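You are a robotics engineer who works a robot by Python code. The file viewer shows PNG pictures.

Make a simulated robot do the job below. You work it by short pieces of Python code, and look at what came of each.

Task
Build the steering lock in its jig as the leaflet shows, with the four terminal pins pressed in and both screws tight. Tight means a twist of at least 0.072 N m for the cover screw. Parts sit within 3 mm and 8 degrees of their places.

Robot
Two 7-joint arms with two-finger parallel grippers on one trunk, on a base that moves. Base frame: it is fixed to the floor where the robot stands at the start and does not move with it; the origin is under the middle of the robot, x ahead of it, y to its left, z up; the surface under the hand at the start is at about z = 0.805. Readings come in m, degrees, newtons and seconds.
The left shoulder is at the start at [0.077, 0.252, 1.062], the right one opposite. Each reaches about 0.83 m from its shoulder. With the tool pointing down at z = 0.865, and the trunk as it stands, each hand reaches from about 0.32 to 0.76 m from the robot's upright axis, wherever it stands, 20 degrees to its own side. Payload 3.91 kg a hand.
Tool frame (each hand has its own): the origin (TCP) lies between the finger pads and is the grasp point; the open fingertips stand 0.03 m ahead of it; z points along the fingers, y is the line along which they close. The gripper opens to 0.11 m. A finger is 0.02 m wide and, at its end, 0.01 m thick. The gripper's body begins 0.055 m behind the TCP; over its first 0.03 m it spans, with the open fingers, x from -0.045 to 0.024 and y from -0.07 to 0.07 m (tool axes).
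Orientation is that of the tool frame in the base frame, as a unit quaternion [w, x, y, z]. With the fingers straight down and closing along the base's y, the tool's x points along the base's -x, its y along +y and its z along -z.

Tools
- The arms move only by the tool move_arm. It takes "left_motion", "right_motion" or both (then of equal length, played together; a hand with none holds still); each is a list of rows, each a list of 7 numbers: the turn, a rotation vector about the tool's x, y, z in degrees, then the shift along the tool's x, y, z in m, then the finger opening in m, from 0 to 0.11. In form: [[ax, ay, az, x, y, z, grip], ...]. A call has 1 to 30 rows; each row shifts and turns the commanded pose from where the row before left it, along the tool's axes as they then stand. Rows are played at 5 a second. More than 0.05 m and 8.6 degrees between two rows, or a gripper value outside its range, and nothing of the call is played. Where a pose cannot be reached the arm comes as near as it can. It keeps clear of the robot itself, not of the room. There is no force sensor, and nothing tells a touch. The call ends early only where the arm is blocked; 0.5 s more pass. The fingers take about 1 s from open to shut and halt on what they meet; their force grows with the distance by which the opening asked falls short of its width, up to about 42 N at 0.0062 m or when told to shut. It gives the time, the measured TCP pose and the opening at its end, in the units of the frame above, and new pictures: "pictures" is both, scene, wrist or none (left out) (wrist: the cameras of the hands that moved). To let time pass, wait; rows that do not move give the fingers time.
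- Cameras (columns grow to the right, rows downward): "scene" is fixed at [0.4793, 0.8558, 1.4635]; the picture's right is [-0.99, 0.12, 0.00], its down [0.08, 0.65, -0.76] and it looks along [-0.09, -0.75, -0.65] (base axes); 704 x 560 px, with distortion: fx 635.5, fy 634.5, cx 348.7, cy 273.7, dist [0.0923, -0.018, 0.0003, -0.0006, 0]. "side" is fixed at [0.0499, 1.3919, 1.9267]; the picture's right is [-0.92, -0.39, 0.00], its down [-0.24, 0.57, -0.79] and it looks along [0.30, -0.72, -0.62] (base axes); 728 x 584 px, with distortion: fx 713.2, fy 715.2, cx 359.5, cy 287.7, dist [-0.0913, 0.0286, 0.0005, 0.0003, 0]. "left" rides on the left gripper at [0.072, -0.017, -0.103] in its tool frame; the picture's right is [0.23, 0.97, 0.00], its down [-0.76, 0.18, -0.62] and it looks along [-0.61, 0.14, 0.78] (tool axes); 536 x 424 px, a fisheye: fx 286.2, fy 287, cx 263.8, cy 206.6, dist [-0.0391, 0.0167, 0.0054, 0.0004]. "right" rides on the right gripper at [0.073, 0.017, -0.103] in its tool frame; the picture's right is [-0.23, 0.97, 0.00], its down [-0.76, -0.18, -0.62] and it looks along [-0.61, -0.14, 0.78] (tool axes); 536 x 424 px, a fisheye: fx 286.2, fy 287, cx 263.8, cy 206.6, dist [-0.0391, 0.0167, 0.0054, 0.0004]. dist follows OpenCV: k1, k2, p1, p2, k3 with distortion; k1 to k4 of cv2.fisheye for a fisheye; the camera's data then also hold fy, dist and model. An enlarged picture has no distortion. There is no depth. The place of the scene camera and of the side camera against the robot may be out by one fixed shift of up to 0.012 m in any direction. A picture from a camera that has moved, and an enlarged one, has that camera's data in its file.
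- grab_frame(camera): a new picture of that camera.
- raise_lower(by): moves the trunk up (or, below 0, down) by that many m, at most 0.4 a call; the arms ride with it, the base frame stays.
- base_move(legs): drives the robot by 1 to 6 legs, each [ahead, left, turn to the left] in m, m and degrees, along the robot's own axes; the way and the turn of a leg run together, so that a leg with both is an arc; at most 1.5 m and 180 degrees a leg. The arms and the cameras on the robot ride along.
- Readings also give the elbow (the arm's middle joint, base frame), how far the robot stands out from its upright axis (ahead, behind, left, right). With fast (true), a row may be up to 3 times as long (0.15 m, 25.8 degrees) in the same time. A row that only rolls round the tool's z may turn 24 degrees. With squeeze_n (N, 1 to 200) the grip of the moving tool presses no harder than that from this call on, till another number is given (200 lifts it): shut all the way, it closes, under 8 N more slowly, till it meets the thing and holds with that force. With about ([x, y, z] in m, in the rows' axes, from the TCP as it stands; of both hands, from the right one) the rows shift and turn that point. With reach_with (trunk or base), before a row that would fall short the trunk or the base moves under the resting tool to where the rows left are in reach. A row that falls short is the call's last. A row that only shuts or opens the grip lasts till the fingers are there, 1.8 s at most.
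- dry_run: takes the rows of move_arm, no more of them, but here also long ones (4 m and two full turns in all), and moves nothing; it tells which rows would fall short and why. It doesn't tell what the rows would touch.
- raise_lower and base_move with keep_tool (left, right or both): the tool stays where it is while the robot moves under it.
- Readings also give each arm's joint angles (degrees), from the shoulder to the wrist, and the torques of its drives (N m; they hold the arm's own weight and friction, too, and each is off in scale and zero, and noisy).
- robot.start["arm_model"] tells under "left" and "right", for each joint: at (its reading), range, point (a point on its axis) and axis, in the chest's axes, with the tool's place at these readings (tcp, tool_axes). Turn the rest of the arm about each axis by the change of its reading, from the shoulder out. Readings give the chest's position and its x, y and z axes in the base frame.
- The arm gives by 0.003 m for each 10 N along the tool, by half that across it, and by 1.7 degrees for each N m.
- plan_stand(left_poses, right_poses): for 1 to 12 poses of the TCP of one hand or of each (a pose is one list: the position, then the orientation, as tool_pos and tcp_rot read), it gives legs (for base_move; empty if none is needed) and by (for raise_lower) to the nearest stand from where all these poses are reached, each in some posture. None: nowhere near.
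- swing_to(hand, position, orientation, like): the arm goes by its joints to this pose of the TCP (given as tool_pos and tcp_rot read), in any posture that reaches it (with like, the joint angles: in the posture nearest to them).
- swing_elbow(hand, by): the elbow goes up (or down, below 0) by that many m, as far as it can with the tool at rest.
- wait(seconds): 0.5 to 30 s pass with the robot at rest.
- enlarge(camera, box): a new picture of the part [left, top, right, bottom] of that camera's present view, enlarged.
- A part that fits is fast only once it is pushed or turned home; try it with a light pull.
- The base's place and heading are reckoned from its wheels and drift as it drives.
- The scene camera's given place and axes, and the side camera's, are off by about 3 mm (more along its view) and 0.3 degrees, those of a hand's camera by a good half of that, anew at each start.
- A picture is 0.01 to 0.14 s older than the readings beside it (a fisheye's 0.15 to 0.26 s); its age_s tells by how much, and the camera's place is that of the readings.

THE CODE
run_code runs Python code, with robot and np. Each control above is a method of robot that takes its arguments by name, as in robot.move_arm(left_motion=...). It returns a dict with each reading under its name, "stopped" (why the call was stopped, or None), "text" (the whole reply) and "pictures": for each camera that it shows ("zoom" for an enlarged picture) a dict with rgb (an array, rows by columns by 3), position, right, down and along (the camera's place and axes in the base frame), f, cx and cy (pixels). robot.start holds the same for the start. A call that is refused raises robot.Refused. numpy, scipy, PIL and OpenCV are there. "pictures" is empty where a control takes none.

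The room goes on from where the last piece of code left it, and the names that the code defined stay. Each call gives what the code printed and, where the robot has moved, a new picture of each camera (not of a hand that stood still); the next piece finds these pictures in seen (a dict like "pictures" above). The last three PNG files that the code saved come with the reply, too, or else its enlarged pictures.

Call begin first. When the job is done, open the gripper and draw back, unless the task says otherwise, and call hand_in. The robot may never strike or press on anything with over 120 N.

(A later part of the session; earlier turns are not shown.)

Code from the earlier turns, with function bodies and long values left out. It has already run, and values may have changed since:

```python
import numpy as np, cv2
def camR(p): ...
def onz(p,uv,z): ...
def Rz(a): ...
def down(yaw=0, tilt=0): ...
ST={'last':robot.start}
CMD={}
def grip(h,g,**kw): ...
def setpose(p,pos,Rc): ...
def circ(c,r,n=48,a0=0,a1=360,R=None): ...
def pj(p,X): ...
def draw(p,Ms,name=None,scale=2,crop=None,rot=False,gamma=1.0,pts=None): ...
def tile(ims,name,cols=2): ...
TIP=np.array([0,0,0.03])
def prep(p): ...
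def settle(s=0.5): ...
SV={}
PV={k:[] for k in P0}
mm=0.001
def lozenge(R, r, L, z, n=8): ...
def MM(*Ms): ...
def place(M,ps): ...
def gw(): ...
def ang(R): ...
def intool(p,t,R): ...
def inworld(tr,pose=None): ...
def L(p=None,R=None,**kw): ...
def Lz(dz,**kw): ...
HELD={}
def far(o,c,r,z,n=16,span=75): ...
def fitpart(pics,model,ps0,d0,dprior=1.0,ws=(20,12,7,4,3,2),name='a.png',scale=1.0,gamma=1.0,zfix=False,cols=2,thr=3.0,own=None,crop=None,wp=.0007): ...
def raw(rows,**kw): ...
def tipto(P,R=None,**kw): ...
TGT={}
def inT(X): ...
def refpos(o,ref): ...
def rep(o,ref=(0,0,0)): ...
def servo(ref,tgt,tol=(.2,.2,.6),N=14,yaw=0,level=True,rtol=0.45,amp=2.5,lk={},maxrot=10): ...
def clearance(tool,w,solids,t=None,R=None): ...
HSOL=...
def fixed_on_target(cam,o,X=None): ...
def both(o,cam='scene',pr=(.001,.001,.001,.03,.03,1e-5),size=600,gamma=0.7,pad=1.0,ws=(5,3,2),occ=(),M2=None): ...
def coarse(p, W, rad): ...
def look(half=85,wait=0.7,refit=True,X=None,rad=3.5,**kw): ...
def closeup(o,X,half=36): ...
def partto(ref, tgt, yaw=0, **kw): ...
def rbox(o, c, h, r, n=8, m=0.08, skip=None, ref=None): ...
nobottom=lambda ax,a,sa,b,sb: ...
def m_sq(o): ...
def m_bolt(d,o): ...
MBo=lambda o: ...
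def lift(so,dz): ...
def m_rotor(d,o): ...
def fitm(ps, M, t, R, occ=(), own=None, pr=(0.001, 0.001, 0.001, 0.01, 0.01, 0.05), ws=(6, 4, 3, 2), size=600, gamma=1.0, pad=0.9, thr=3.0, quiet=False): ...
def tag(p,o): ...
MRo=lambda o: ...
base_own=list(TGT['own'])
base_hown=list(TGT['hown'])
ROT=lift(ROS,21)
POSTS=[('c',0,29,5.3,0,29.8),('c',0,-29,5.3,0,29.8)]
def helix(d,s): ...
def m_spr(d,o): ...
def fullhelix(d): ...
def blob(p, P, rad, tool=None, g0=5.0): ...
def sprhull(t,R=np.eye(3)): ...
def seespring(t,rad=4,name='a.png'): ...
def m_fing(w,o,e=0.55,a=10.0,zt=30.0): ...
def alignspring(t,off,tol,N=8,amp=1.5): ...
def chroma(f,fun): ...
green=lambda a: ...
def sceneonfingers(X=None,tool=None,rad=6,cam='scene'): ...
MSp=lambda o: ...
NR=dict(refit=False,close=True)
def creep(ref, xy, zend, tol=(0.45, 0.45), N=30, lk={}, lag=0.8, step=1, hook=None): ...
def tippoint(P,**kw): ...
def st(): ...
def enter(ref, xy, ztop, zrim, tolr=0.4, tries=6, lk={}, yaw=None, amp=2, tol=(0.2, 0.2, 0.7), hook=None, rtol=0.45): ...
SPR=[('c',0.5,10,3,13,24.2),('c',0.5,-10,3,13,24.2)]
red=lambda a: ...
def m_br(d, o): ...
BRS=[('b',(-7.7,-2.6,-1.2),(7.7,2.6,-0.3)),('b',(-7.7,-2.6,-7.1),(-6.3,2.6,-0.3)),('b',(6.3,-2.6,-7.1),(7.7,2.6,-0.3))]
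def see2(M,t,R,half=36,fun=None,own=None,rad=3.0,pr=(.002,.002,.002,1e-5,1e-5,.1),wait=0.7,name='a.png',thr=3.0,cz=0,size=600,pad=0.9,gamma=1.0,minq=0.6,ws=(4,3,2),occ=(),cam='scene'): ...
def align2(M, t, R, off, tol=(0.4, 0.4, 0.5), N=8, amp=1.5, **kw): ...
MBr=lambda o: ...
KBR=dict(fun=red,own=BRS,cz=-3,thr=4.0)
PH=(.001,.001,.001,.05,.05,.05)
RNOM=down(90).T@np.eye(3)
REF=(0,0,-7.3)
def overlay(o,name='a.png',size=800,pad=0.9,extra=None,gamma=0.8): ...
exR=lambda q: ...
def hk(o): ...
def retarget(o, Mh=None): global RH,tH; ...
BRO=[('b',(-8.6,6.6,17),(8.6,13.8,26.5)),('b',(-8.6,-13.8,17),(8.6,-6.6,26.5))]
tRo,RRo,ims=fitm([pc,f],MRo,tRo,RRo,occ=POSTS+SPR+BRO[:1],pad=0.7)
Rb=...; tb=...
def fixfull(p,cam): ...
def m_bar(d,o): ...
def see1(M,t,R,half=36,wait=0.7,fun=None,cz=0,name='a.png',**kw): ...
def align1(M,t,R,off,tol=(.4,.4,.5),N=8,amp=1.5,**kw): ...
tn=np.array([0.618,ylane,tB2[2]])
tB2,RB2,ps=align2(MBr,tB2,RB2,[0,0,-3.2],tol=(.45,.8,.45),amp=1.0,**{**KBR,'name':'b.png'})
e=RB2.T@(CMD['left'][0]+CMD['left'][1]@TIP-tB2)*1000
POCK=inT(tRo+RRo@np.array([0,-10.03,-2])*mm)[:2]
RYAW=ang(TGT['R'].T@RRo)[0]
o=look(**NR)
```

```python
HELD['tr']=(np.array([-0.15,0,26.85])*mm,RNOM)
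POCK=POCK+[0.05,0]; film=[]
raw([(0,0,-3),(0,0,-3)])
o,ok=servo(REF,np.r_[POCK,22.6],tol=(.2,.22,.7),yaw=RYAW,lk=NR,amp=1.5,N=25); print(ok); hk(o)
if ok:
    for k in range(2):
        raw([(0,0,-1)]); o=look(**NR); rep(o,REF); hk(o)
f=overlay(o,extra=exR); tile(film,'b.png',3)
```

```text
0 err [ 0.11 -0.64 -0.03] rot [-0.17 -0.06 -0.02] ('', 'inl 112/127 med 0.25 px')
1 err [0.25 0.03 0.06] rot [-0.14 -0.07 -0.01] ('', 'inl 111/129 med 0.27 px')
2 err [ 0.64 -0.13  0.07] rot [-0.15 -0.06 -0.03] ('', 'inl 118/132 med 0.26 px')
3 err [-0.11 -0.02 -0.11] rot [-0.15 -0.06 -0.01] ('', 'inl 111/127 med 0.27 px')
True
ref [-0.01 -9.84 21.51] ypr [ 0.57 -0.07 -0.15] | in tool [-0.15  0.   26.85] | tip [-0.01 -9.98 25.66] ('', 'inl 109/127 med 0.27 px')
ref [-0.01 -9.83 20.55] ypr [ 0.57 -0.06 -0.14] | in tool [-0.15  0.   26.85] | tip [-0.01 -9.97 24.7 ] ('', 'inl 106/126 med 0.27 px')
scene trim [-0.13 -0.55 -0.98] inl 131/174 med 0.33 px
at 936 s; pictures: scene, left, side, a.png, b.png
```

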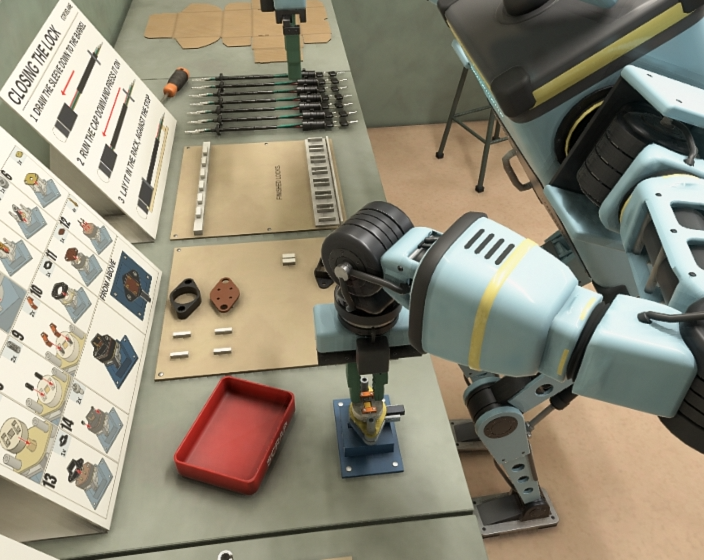

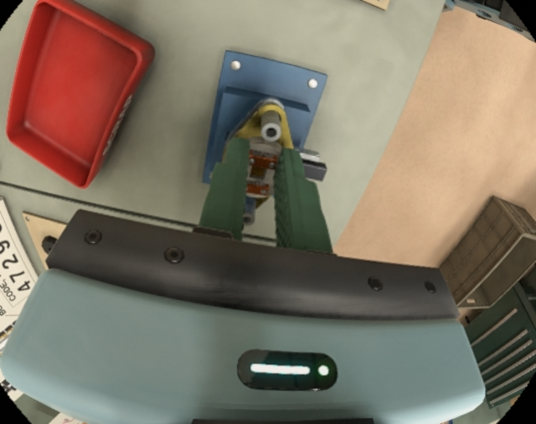

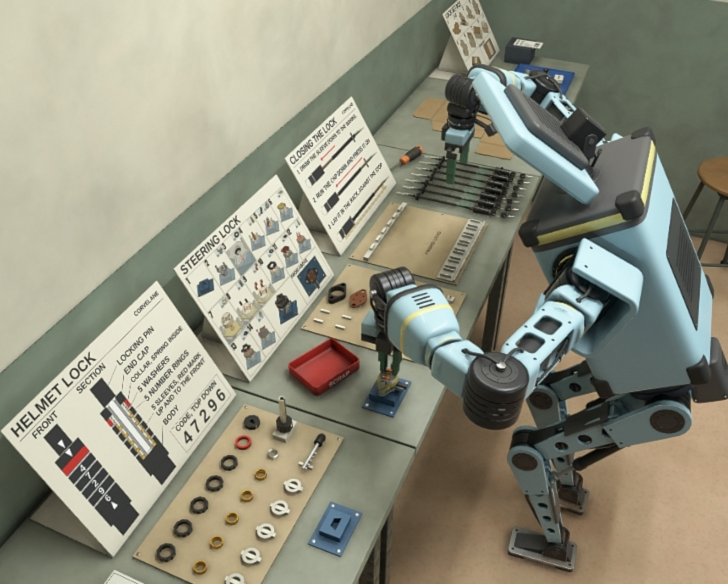

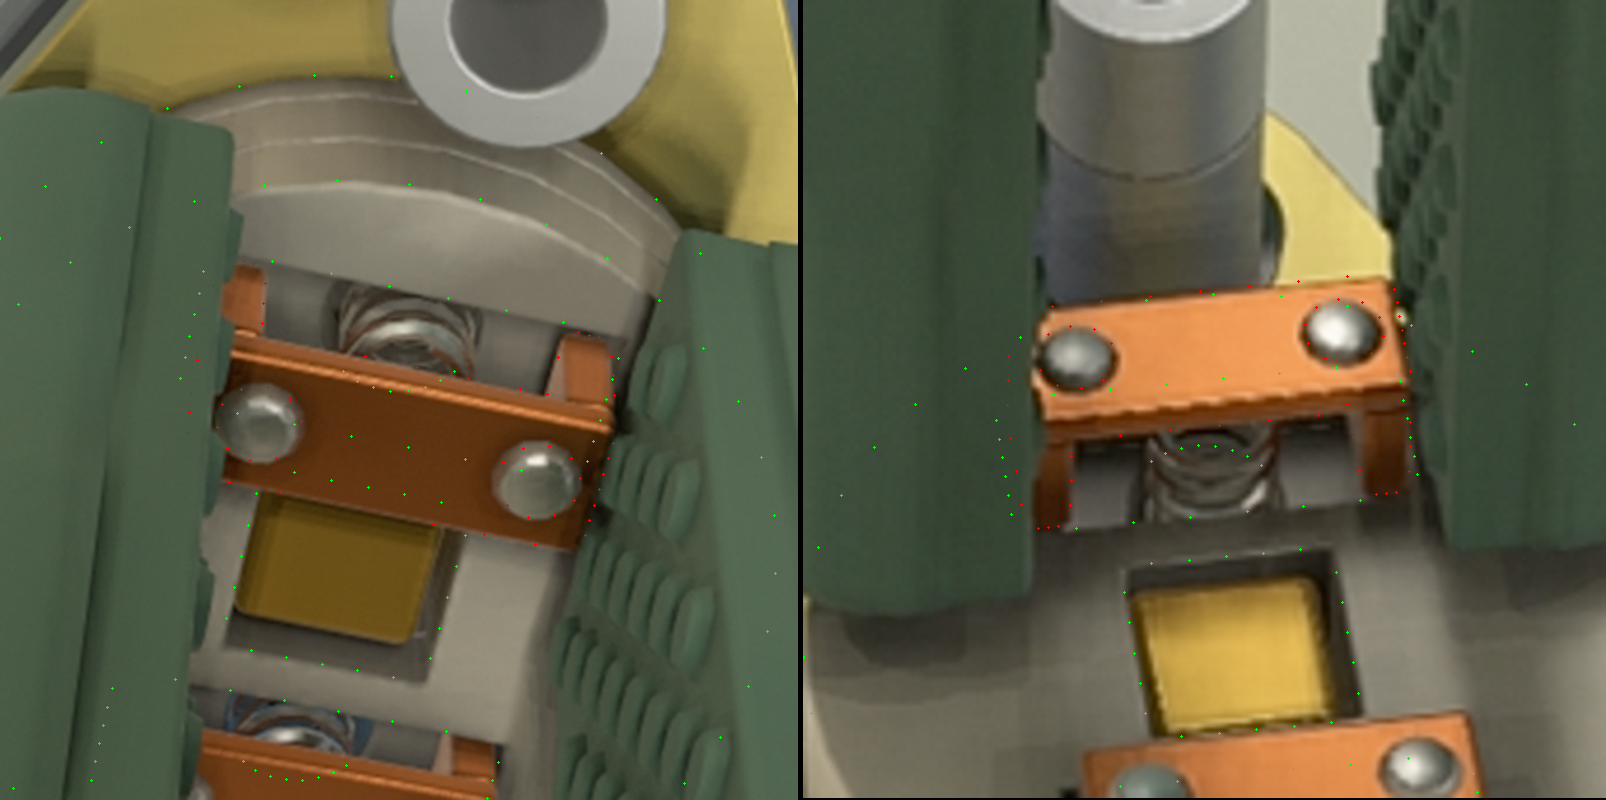

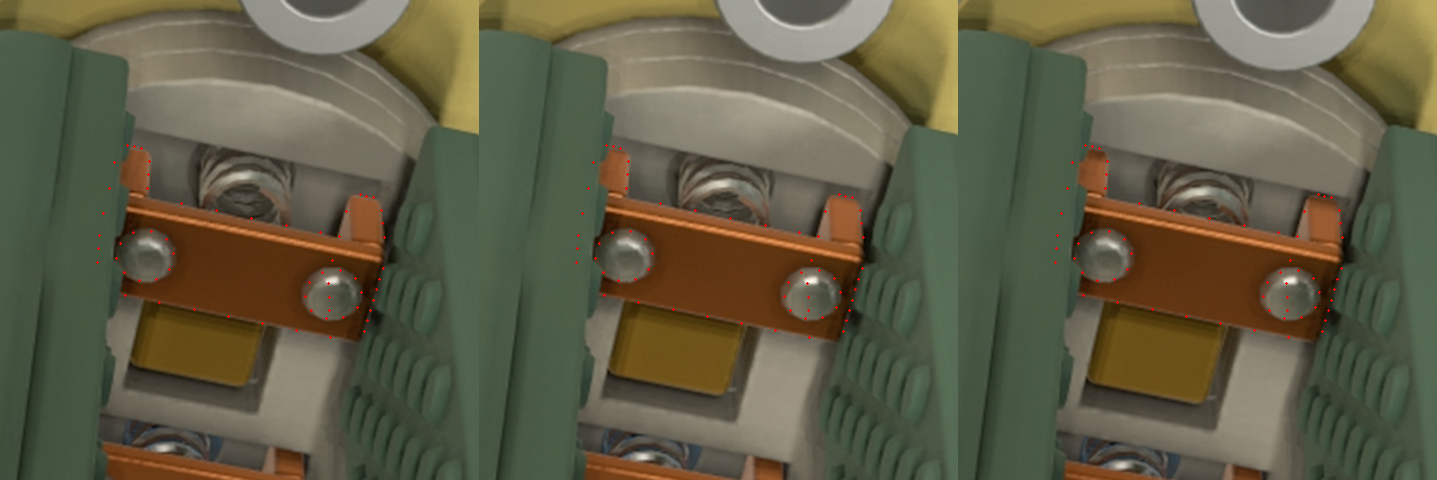

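```python
for k in range(4):
    raw([(0,0,-1)]); o=look(**NR); rep(o,REF)
    if refpos(o,REF)[2]<18.7: break
if refpos(o,REF)[2]<18.9:
    tb2,Rb2=o['part']
    grip('left',0.022,squeeze_n=200); settle(0.5); HELD.clear()
    raw([(0,0,3)]*3); Lz(0.014,quiet=True); tippoint([0.5,0,46],quiet=True,g=0.04); grip('left',0.04)
    o=look(); retarget(o); o=look(wait=0); rep(o)
    pc=tag(closeup(o,tRo,52),o); f,Wt=fixed_on_target('scene',o); tag(f,o)
    tRo,RRo,ims=fitm([pc,f],MRo,tRo,RRo,occ=POSTS+SPR+BRO,pad=0.7)
    for a,b in((tb,Rb),(tb2-[0,0,0.0005],Rb2)):
        _,_,im2=fitm([chroma(pc,red),chroma(f,red)],MBr,a,b,own=BRS,occ=[('c',0,0,18,11,21)]+POSTS,pr=(.001,.001,.001,.1,.1,.05),ws=(5,4,3,2),thr=4)
    tile(ims+im2,'a.png')
```

```text
ref [ 0.04 -9.78 19.36] ypr [ 0.56 -0.07 -0.16] | in tool [-0.15  0.   26.85] | tip [ 0.04 -9.92 23.51] ('', 'inl 105/126 med 0.30 px')
ref [ 1.02 -9.88 18.36] ypr [ 0.57 -0.07 -0.15] | in tool [-0.15  0.   26.85] | tip [  1.02 -10.02  22.51] ('', 'inl 111/130 med 0.28 px')
left t 938.6 pos [0.4078 0.3899 0.8909] yaw/tilt/roll [90. -0.  0.] grip 0.0215 meas-cmd mm [ 0.1  0.2 -1.1] rot [ 0.    0.   -0.11]
left t 941.7 pos [0.408  0.3998 0.9142] yaw/tilt/roll [90.   -0.08 -0.08] grip 0.0398 meas-cmd mm [ 0.7  0.  -1.3] rot [-0.08 -0.08 -0.11]
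housing in jig [-0.35  0.08 17.1 ] [-0.07  0.    0.  ] inl 155/177 med 0.26 px
tip [-0.07  0.23 45.39] ('', 'inl 158/178 med 0.25 px')
scene trim [ 0.02 -0.22 -0.53] inl 156/205 med 0.37 px
fitm at [ 0.51  0.14 21.19] ypr [ 1.5  -0.39 -0.05] inl 127/137 med 0.26 px [71, 66]
fitm at [ 0.05 10.06 24.75] ypr [ 1.83 -0.15  2.97] inl 64/84 med 0.40 px [42, 42]
fitm at [  0.98 -10.04  24.76] ypr [0.62 0.42 3.31] inl 62/87 med 0.51 px [42, 45]
at 942 s; pictures: scene, left, side, a.png
```

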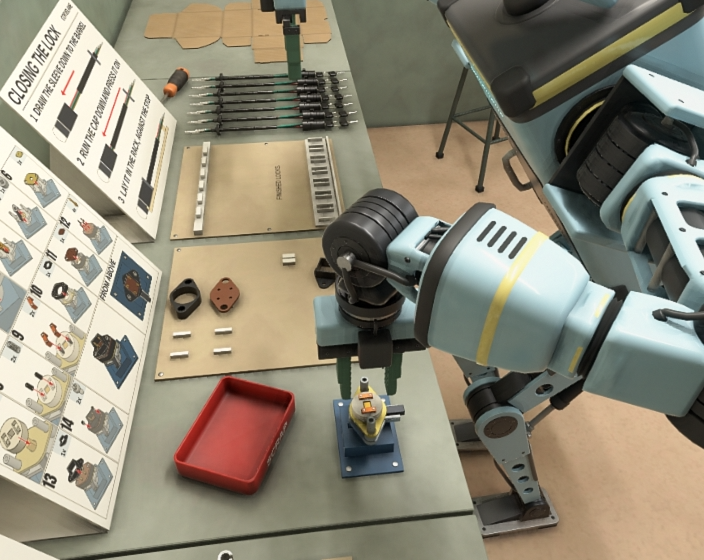

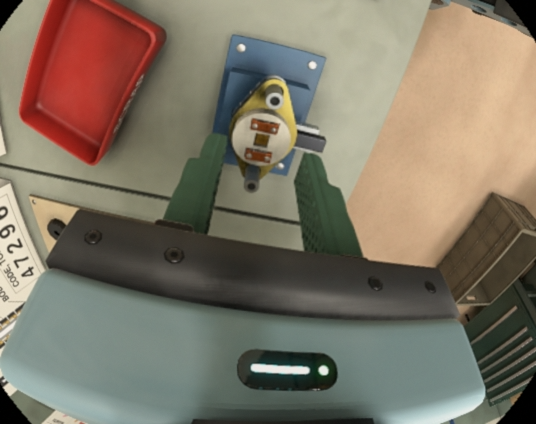

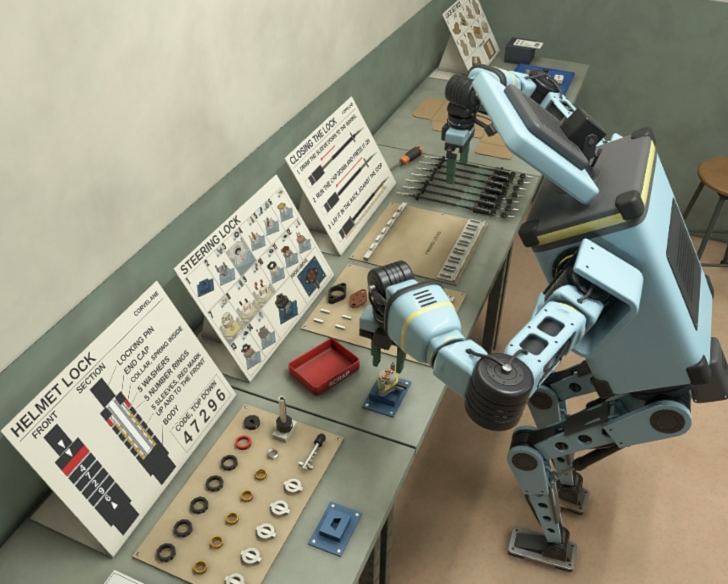

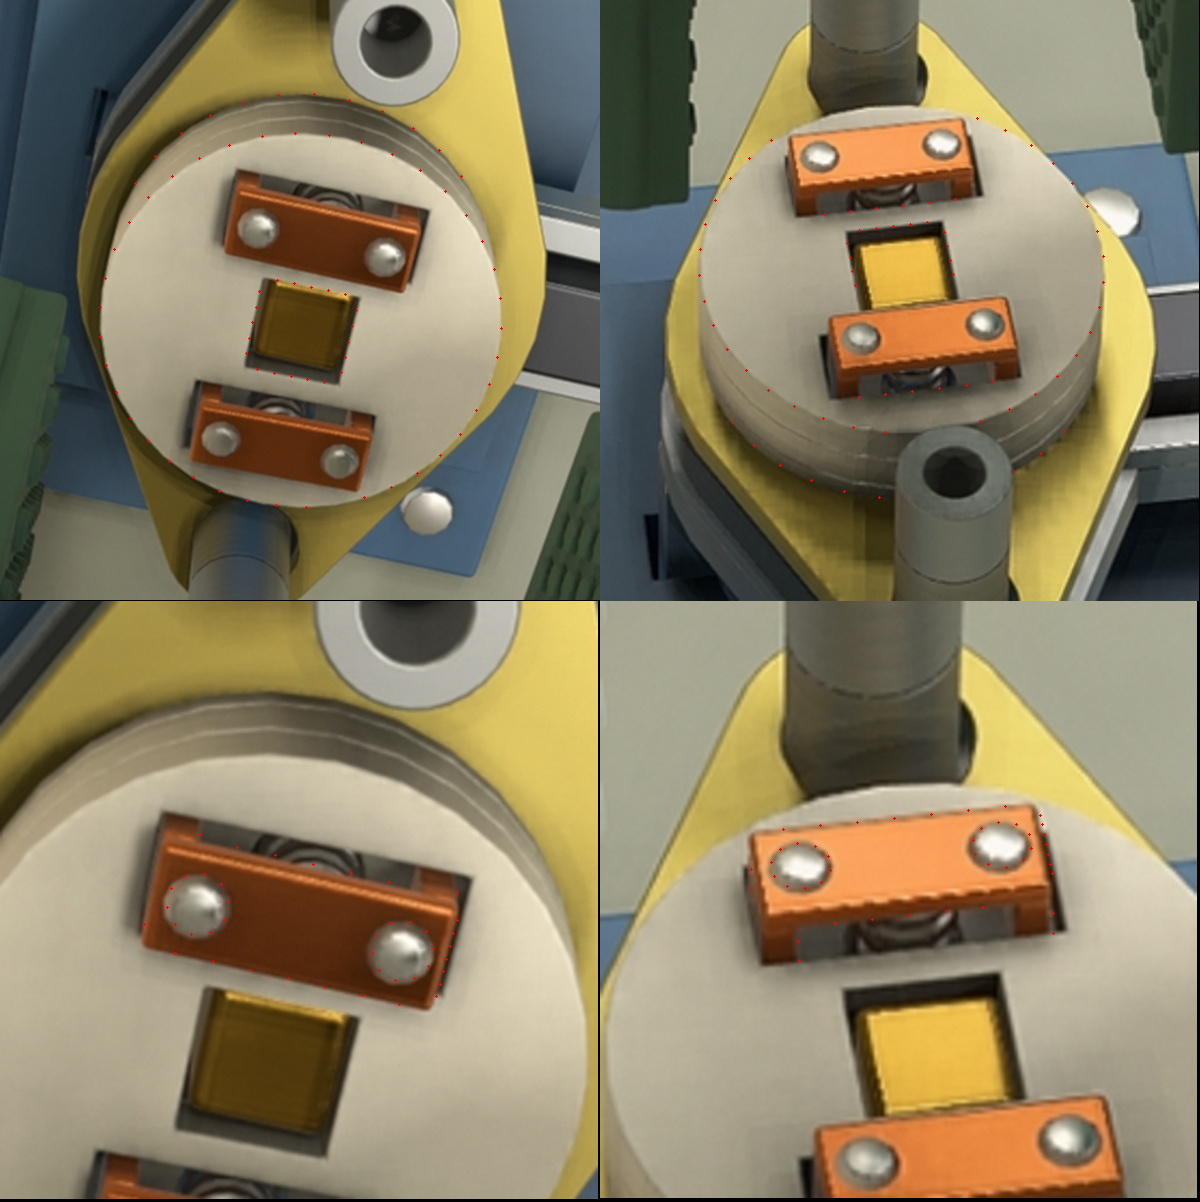

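```python
def m_spacer(d,o):
    R,r,L_,rh,rb,H=d
    top=lozenge(R,r,L_,0); n=np.c_[top[:,4],-top[:,3]]; n*=np.sign((n*top[:,:2]).sum(1))[:,None]
    ref=lozenge(22,8.5,29,0); v=o[:2]-ref[:,:2]; vis=(v*n).sum(1)/np.linalg.norm(v,axis=1)>0.25
    bot=top[vis].copy(); bot[:,2]=-H
    return MM(top,bot,circ([0,0,0],rb,36),circ([0,L_,0],rh,16),circ([0,-L_,0],rh,16),far(o,(0,0),rb,-H,12,45))
def prefit(ps,model,d0,X,yw,rad=21,own=None):
    out=[]; X=np.array(X)
    for q in ps:
        prep(q); W=place(model(np.array(d0,float),Rz(yw).T@(q['position']-X)*1000),[*X,yw]); d,_=coarse(q,W,rad)
        Xq=onz(q,pj(q,X[None])[0]+d,X[2]); print(((Xq-X)*1000).round(2),end=' '); out.append(setpose(q,q['position']-(Xq-X),camR(q)))
    print(); return out
X=[0.6389,0.1370,0.820]; d0=[22,8.5,29,5.5,19,15]
pSp,dSpc,qs=fitpart(prefit(PV['spacer']+[SV['D']['scene']],m_spacer,d0,X,-5.7),m_spacer,[*X,-5.7],d0,dprior=[1,1,.01,1,1,1],ws=(10,7,5,3,2),name='a.png',crop=620,cols=3,wp=.001,gamma=0.7)
def m_board(d,o):
    R,r,L_,rh,px,py,rp,H=d
    top=lozenge(R,r,L_,0); n=np.c_[top[:,4],-top[:,3]]; n*=np.sign((n*top[:,:2]).sum(1))[:,None]
    ref=lozenge(22,8.5,29,0); v=o[:2]-ref[:,:2]; vis=(v*n).sum(1)/np.linalg.norm(v,axis=1)>0.25
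    bot=top[vis].copy(); bot[:,2]=-H
    return MM(top,bot,circ([0,L_,0],rh,16),circ([0,-L_,0],rh,16),*[circ([a*px,b*py,0],rp,10) for a in(-1,1) for b in(-1,1)])
X=[0.5816,0.1375,0.817]; d0=[22,8.5,29,5.5,9,10,2,3.5]
pBd,dBd,qs=fitpart(prefit(PV['board']+[SV['D']['scene']],m_board,d0,X,-0.8),m_board,[*X,-0.8],d0,dprior=[1,1,.01,1,1,1,1,1],ws=(10,7,5,3,2),name='b.png',crop=620,cols=3,wp=.001)
```

```text
[ 0.62 -0.61  0.  ] [0.21 0.29 0.  ] [0.69 0.46 0.  ] 
inl 450/499 med 0.20 px pose [638.4  137.34 821.19] -5.47 dims [21.83  8.38 29.    5.39 18.67 14.44]
 cam shifts [[0.21, -0.38, -0.84, -0.03], [-0.1, 0.41, 0.67, -0.08], [-0.43, -0.12, 0.67, 0.18]]
[ 0.39 -0.36  0.  ] [0.23 0.06 0.  ] [0.71 1.01 0.  ] 
inl 391/477 med 0.33 px pose [581.57 137.55 817.12] -0.5 dims [21.8   8.41 29.    5.5   9.01 10.    2.12  3.82]
 cam shifts [[0.07, -0.03, -0.38, 0.06], [0.01, -0.05, 0.27, -0.1], [-0.29, 0.31, 0.43, 0.06]]
at 942 s; pictures: a.png, b.png
```

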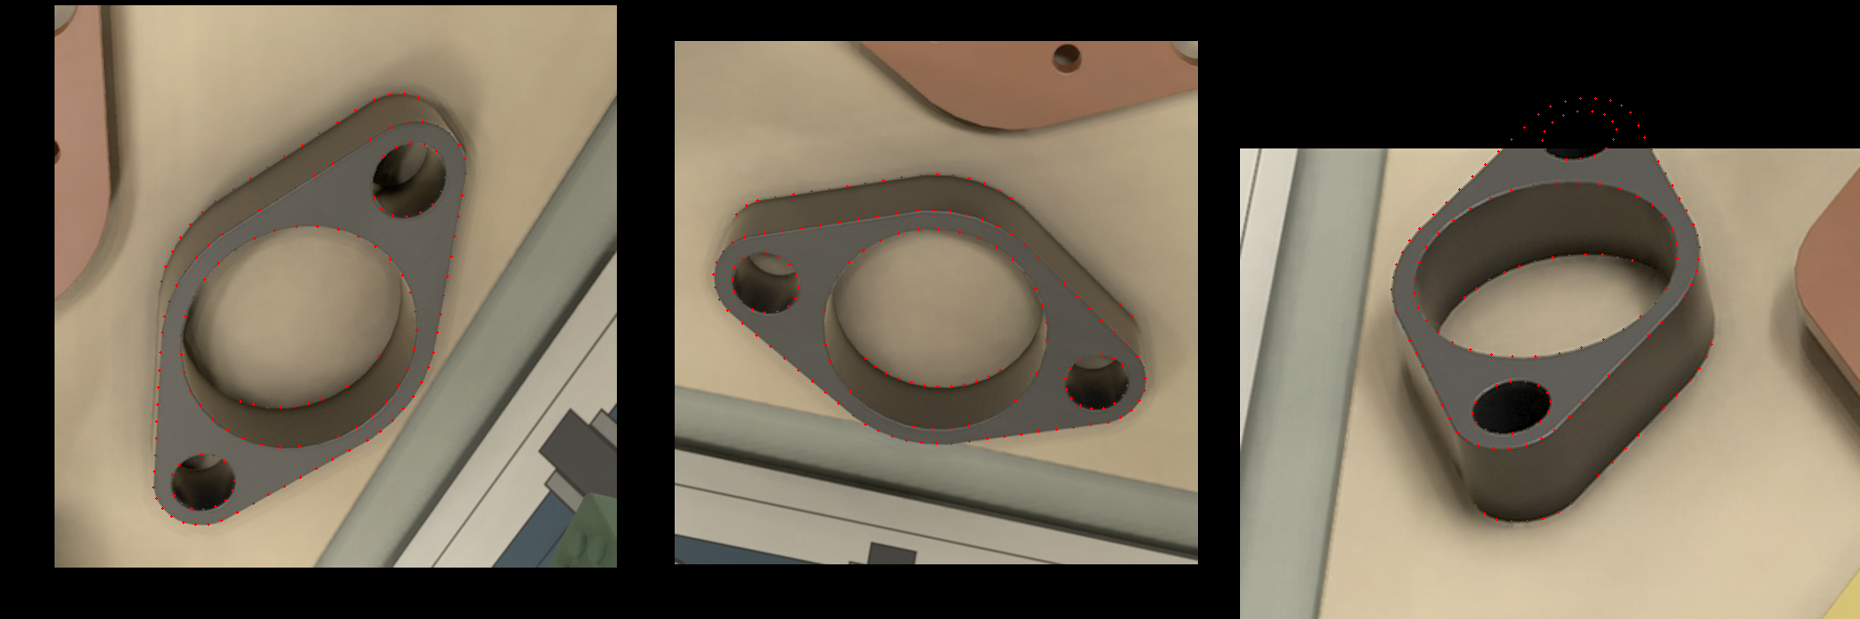

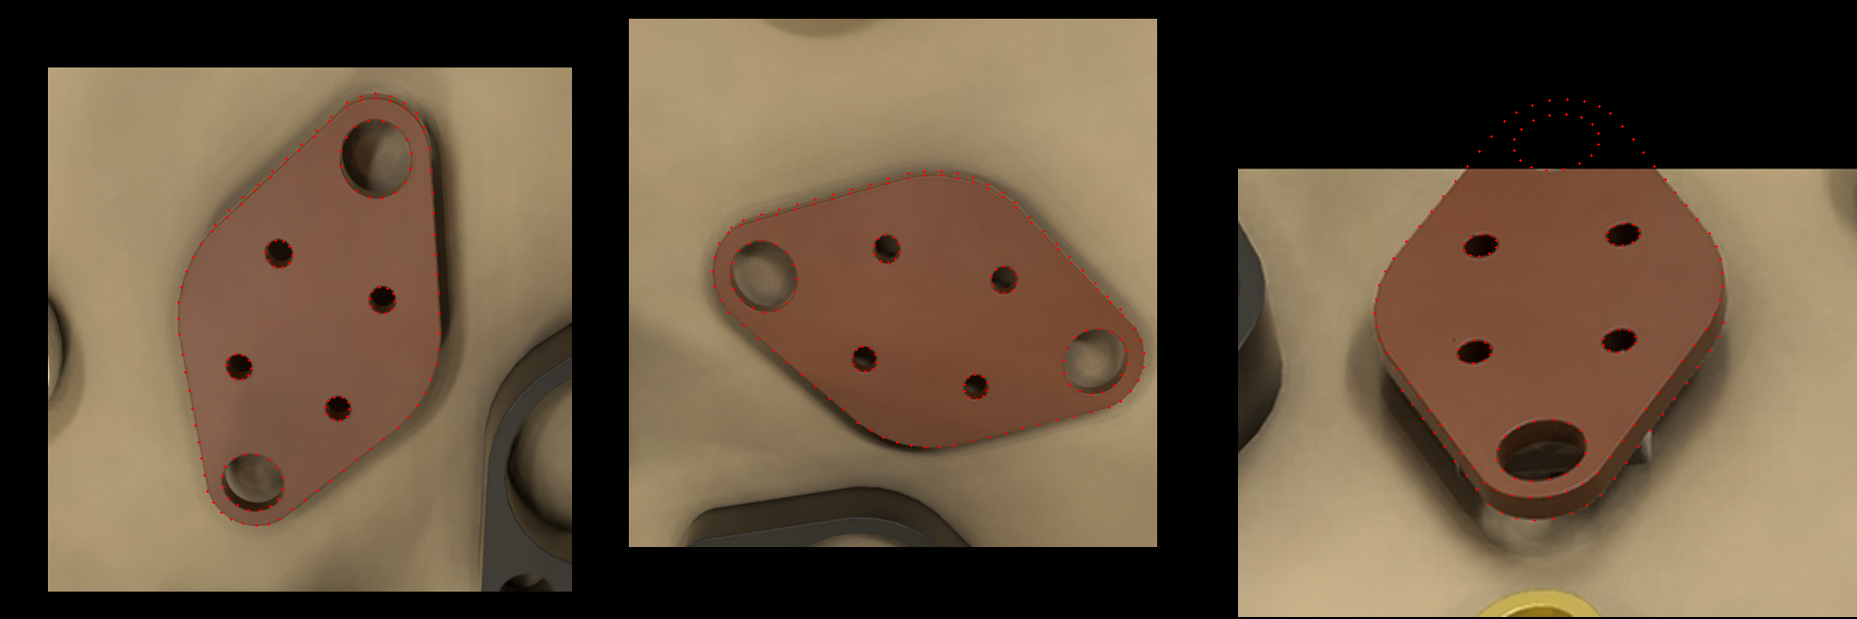

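```python
dSpc=np.array([21.85,8.4,29,5.42,18.7,14.7]); MSpc=lambda o:m_spacer(dSpc,o)
TGT['own']=base_own+ROT+BRO; TGT['hown']=base_hown+ROT+BRO
L([0.407,0.400,0.94],down(89.5),quiet=True,g=0.083)
L([0.52,0.28,0.945],down(30),quiet=True); L([pSp[0],pSp[1],0.94],down(-5.5),quiet=True); tipto(pSp[:3]+[0,0,0.022],step=0.02); grip('left',0.083); print(ST['last']['left_joint angles'])
KS=dict(half=95,pr=(.003,.003,.003,1e-5,1e-5,.05))
tP,RP,p=see1(MSpc,pSp[:3],Rz(pSp[3]),rad=5,**KS)
tipto(tP+[0,0,0.005],down(ang(RP)[0]),step=0.006,quiet=True)
tP,RP,p=align1(MSpc,tP,RP,[0,0,4],tol=(.8,.8,.8),**KS)
raw([(0,0,-3)]*4)
tP,RP,p=align1(MSpc,tP,RP,[0,0,-8],tol=(.5,.45,.7),**KS)
```

```text
left t 948.3 pos [0.6379 0.1366 0.8731] yaw/tilt/roll [-5.62 -0.    0.  ] grip 0.0833 meas-cmd mm [-0.5 -0.7 -0.1] rot [ 0.    0.   -0.12]
left t 948.6 pos [0.638  0.1366 0.873 ] yaw/tilt/roll [-5.5  -0.01  0.11] grip 0.0833 meas-cmd mm [-0.4 -0.7 -0.2] rot [ 0.11 -0.01 -0.  ]
[128.8, 18.6, -102.6, 64.6, 100.1, -83.3, 39.3]
part [0.6401 0.1388 0.8198] ypr [-5.32 -0.    0.  ] tip in part [-1.52 -1.58 23.39] inl 157/171 med 0.17 px
part [0.6405 0.1386 0.8204] ypr [-5.17 -0.    0.  ] tip in part [-0.43  0.13  4.44] inl 157/171 med 0.19 px
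part [0.6397 0.1385 0.8204] ypr [-5.16 -0.    0.  ] tip in part [ 0.35  0.3  -7.63] inl 159/171 med 0.21 px
at 953 s; pictures: scene, left, side, a.png
```

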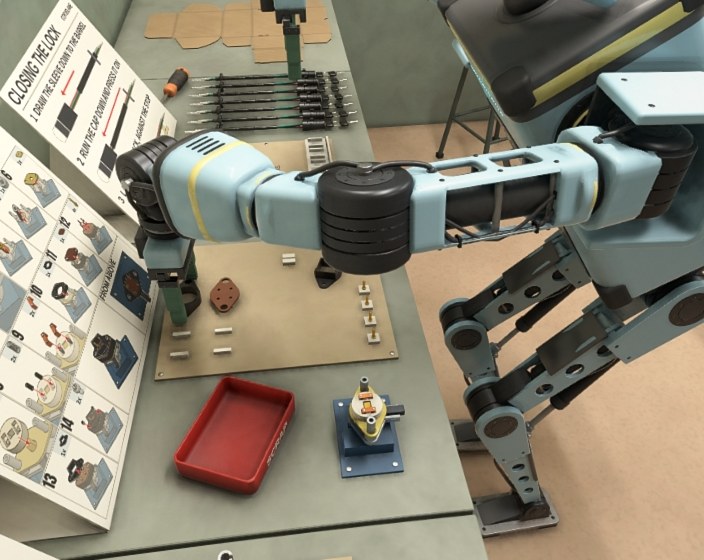

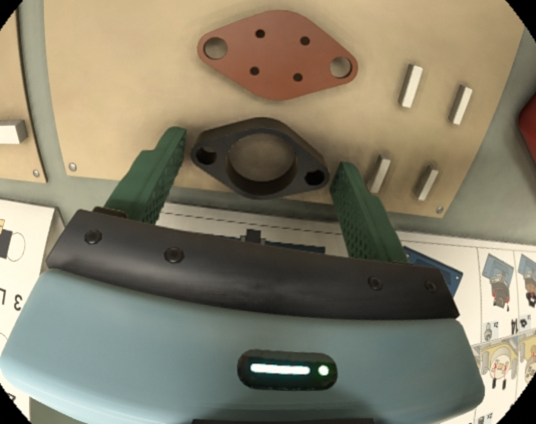

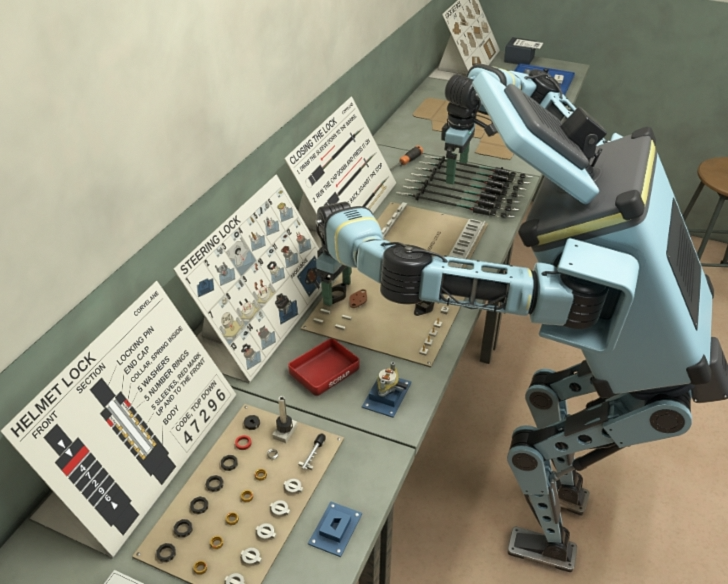

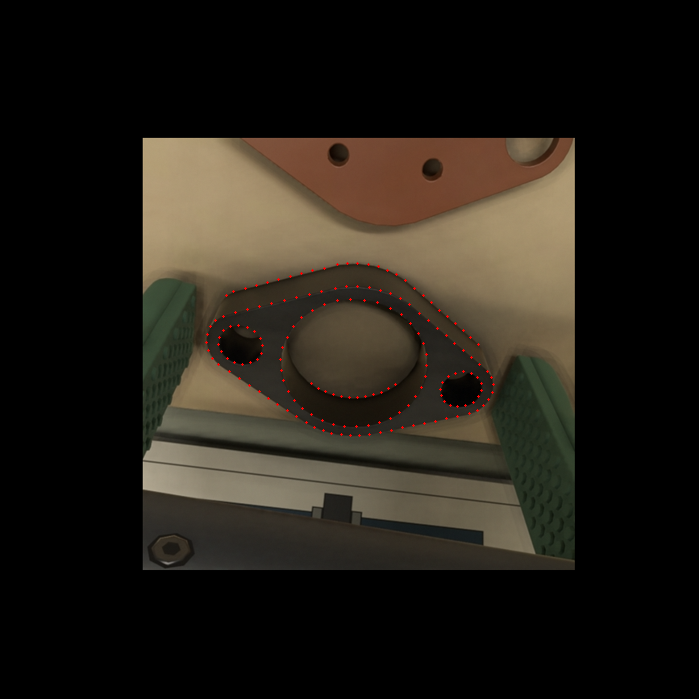

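```python
grip('left',0.0,squeeze_n=15)
KSH={**KS,'pr':(.001,.001,.001,.03,.03,.05),'rad':1.5}
t,R,p=see1(MSpc,tP,RP,**KSH); tr=intool(p,t,R); print(gw(),tr[0]*1000)
raw([(0,0,4)]*3); Lz(0.02,quiet=True)
t,R,p=see1(MSpc,*inworld(tr),**KSH); tr=intool(p,t,R); print(gw(),tr[0]*1000)
def lozsol(z0,z1,g=0.4): return [('c',0,0,21.9+g,z0,z1),('c',0,29,8.4+g,z0,z1),('c',0,-29,8.4+g,z0,z1),('b',(-16.6-g,-19,z0),(16.6+g,19,z1)),('b',(-12.2-g,-27,z0),(12.2+g,27,z1))]
HELD.clear(); HELD.update(M=MSpc,tr=tr,solid=lozsol(-15.2,0.2),own=None,pr=(.001,.001,.001,.03,.03,.03),half=82,c=(0,0,-4),ws=(6,4,3,2))
REF=(0,0,-15)
L([CMD['left'][0][0]-0.01,CMD['left'][0][1],0.945],quiet=True)
partto(REF,[0.2,0,62],0)
o=look(half=105); rep(o,REF)
draw(o['p'],o['W'],'a.png',1.6)
```

```text
left t 954.4 pos [0.6396 0.1381 0.8417] yaw/tilt/roll [-5.62 -0.01  0.11] grip 0.074 meas-cmd mm [-0.5 -0.7 -1.1] rot [ 0.11 -0.01 -0.3 ]
part [0.6408 0.1386 0.8203] ypr [-5.05 -0.32  0.12] tip in part [-0.82  0.08 -7.48] inl 140/163 med 0.26 px
0.074 [-0.7813 -0.0897 22.5196]
part [0.6409 0.1387 0.8522] ypr [-5.19 -0.44 -0.06] tip in part [-0.88  0.04 -7.44] inl 148/163 med 0.24 px
0.074 [-0.8226 -0.0332 22.5508]
left t 960.6 pos [0.4049 0.3994 0.9369] yaw/tilt/roll [-0.57 -0.23 -0.12] grip 0.074 meas-cmd mm [-1.5 -0.4 -2.2] rot [-0.18 -0.21  0.03]
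ref [-0.55 -0.35 61.09] ypr [-0.16  0.05 -0.21] | in tool [-0.76 -0.07 22.42] | tip [-1.36 -0.22 68.51] ('inl 143/163 med 0.26 px', 'inl 125/128 med 0.15 px')
at 961 s; pictures: scene, left, side, a.png
```

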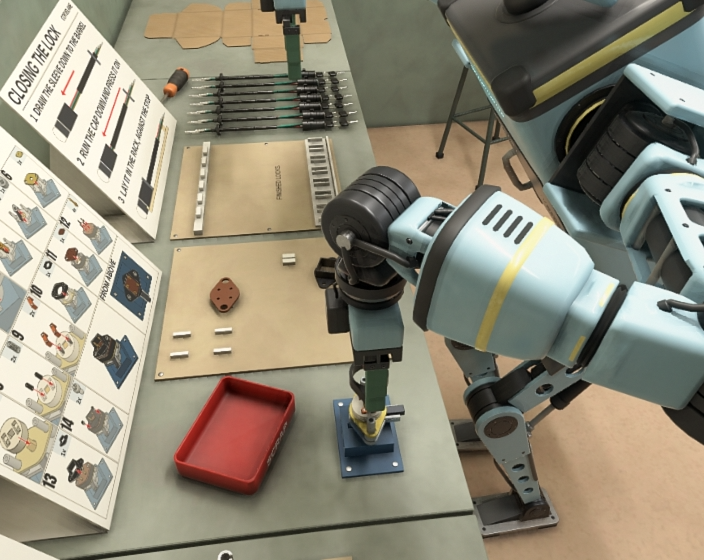

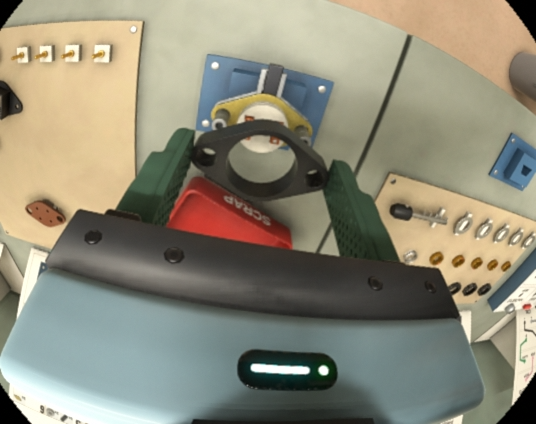

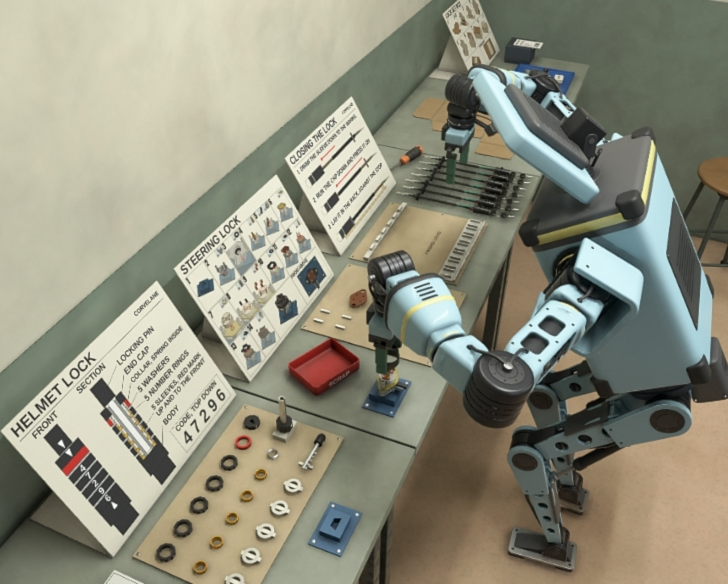

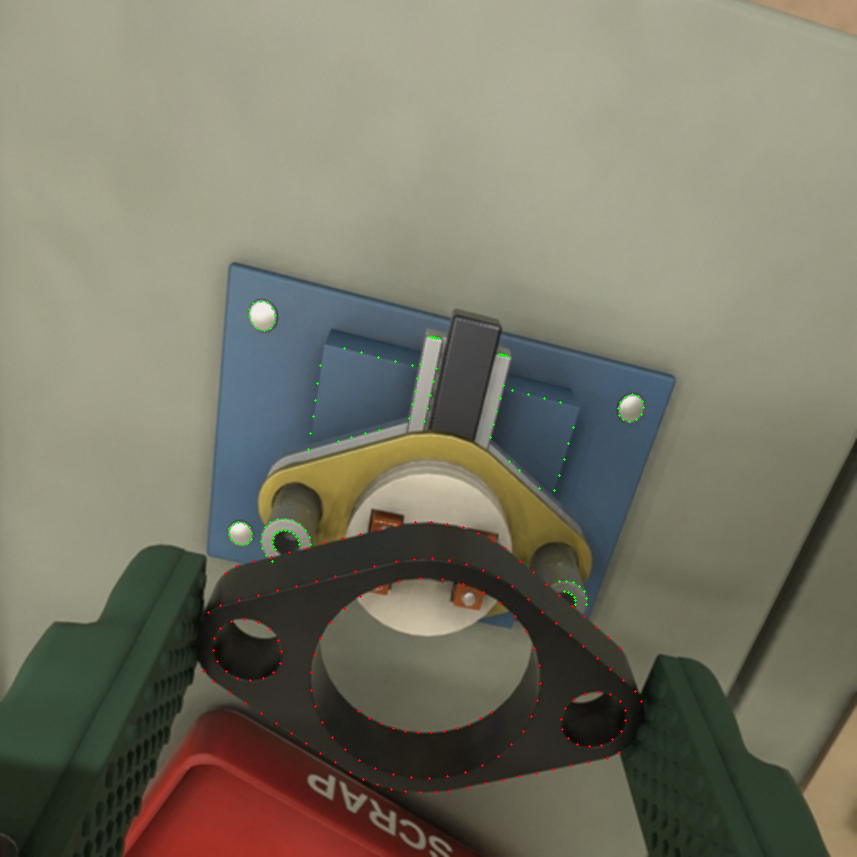

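```python
retarget(o)
LK=dict(half=100)
partto(REF,[0.2,0,42],0,step=0.008,quiet=True); o=look(**LK); rep(o,REF)
partto(REF,[0.2,0,33],0,step=0.004,quiet=True)
o,ok=servo(REF,np.array([0.15,0.05,32.3]),tol=(.2,.2,.7),yaw=0,lk=LK,amp=1.5,N=25,rtol=0.33); print(ok)
draw(o['p'],o['W'],'a.png',1.6)
t2,R2,ims=both(o,pr=(.001,.001,.001,.01,.01,.01),gamma=0.7,pad=0.7,size=750); tile(ims,'b.png')
```

```text
housing in jig [-0.35 -0.05 17.1 ] [-0.01  0.    0.  ] inl 126/128 med 0.15 px
ref [ 1.61  0.05 42.42] ypr [-0.18  0.14 -0.08] | in tool [-0.83 -0.03 22.59] | tip [ 0.76  0.11 50.02] ('inl 147/163 med 0.26 px', 'inl 94/99 med 0.16 px')
0 err [-0.02 -0.71  0.91] rot [ 0.01  0.04 -0.14] ('inl 153/163 med 0.25 px', 'inl 75/79 med 0.13 px')
1 err [ 0.15 -0.12  0.28] rot [-0.06  0.04 -0.19] ('inl 153/163 med 0.25 px', 'inl 75/79 med 0.13 px')
True
scene trim [0.08 0.16 0.11] inl 76/113 med 0.49 px
two views: shift [-0.13 -0.04  0.27] turn [0.04 0.12 0.06] inl 170/180 med 0.30 px [163, 17]
at 966 s; pictures: scene, left, side, a.png, b.png
```

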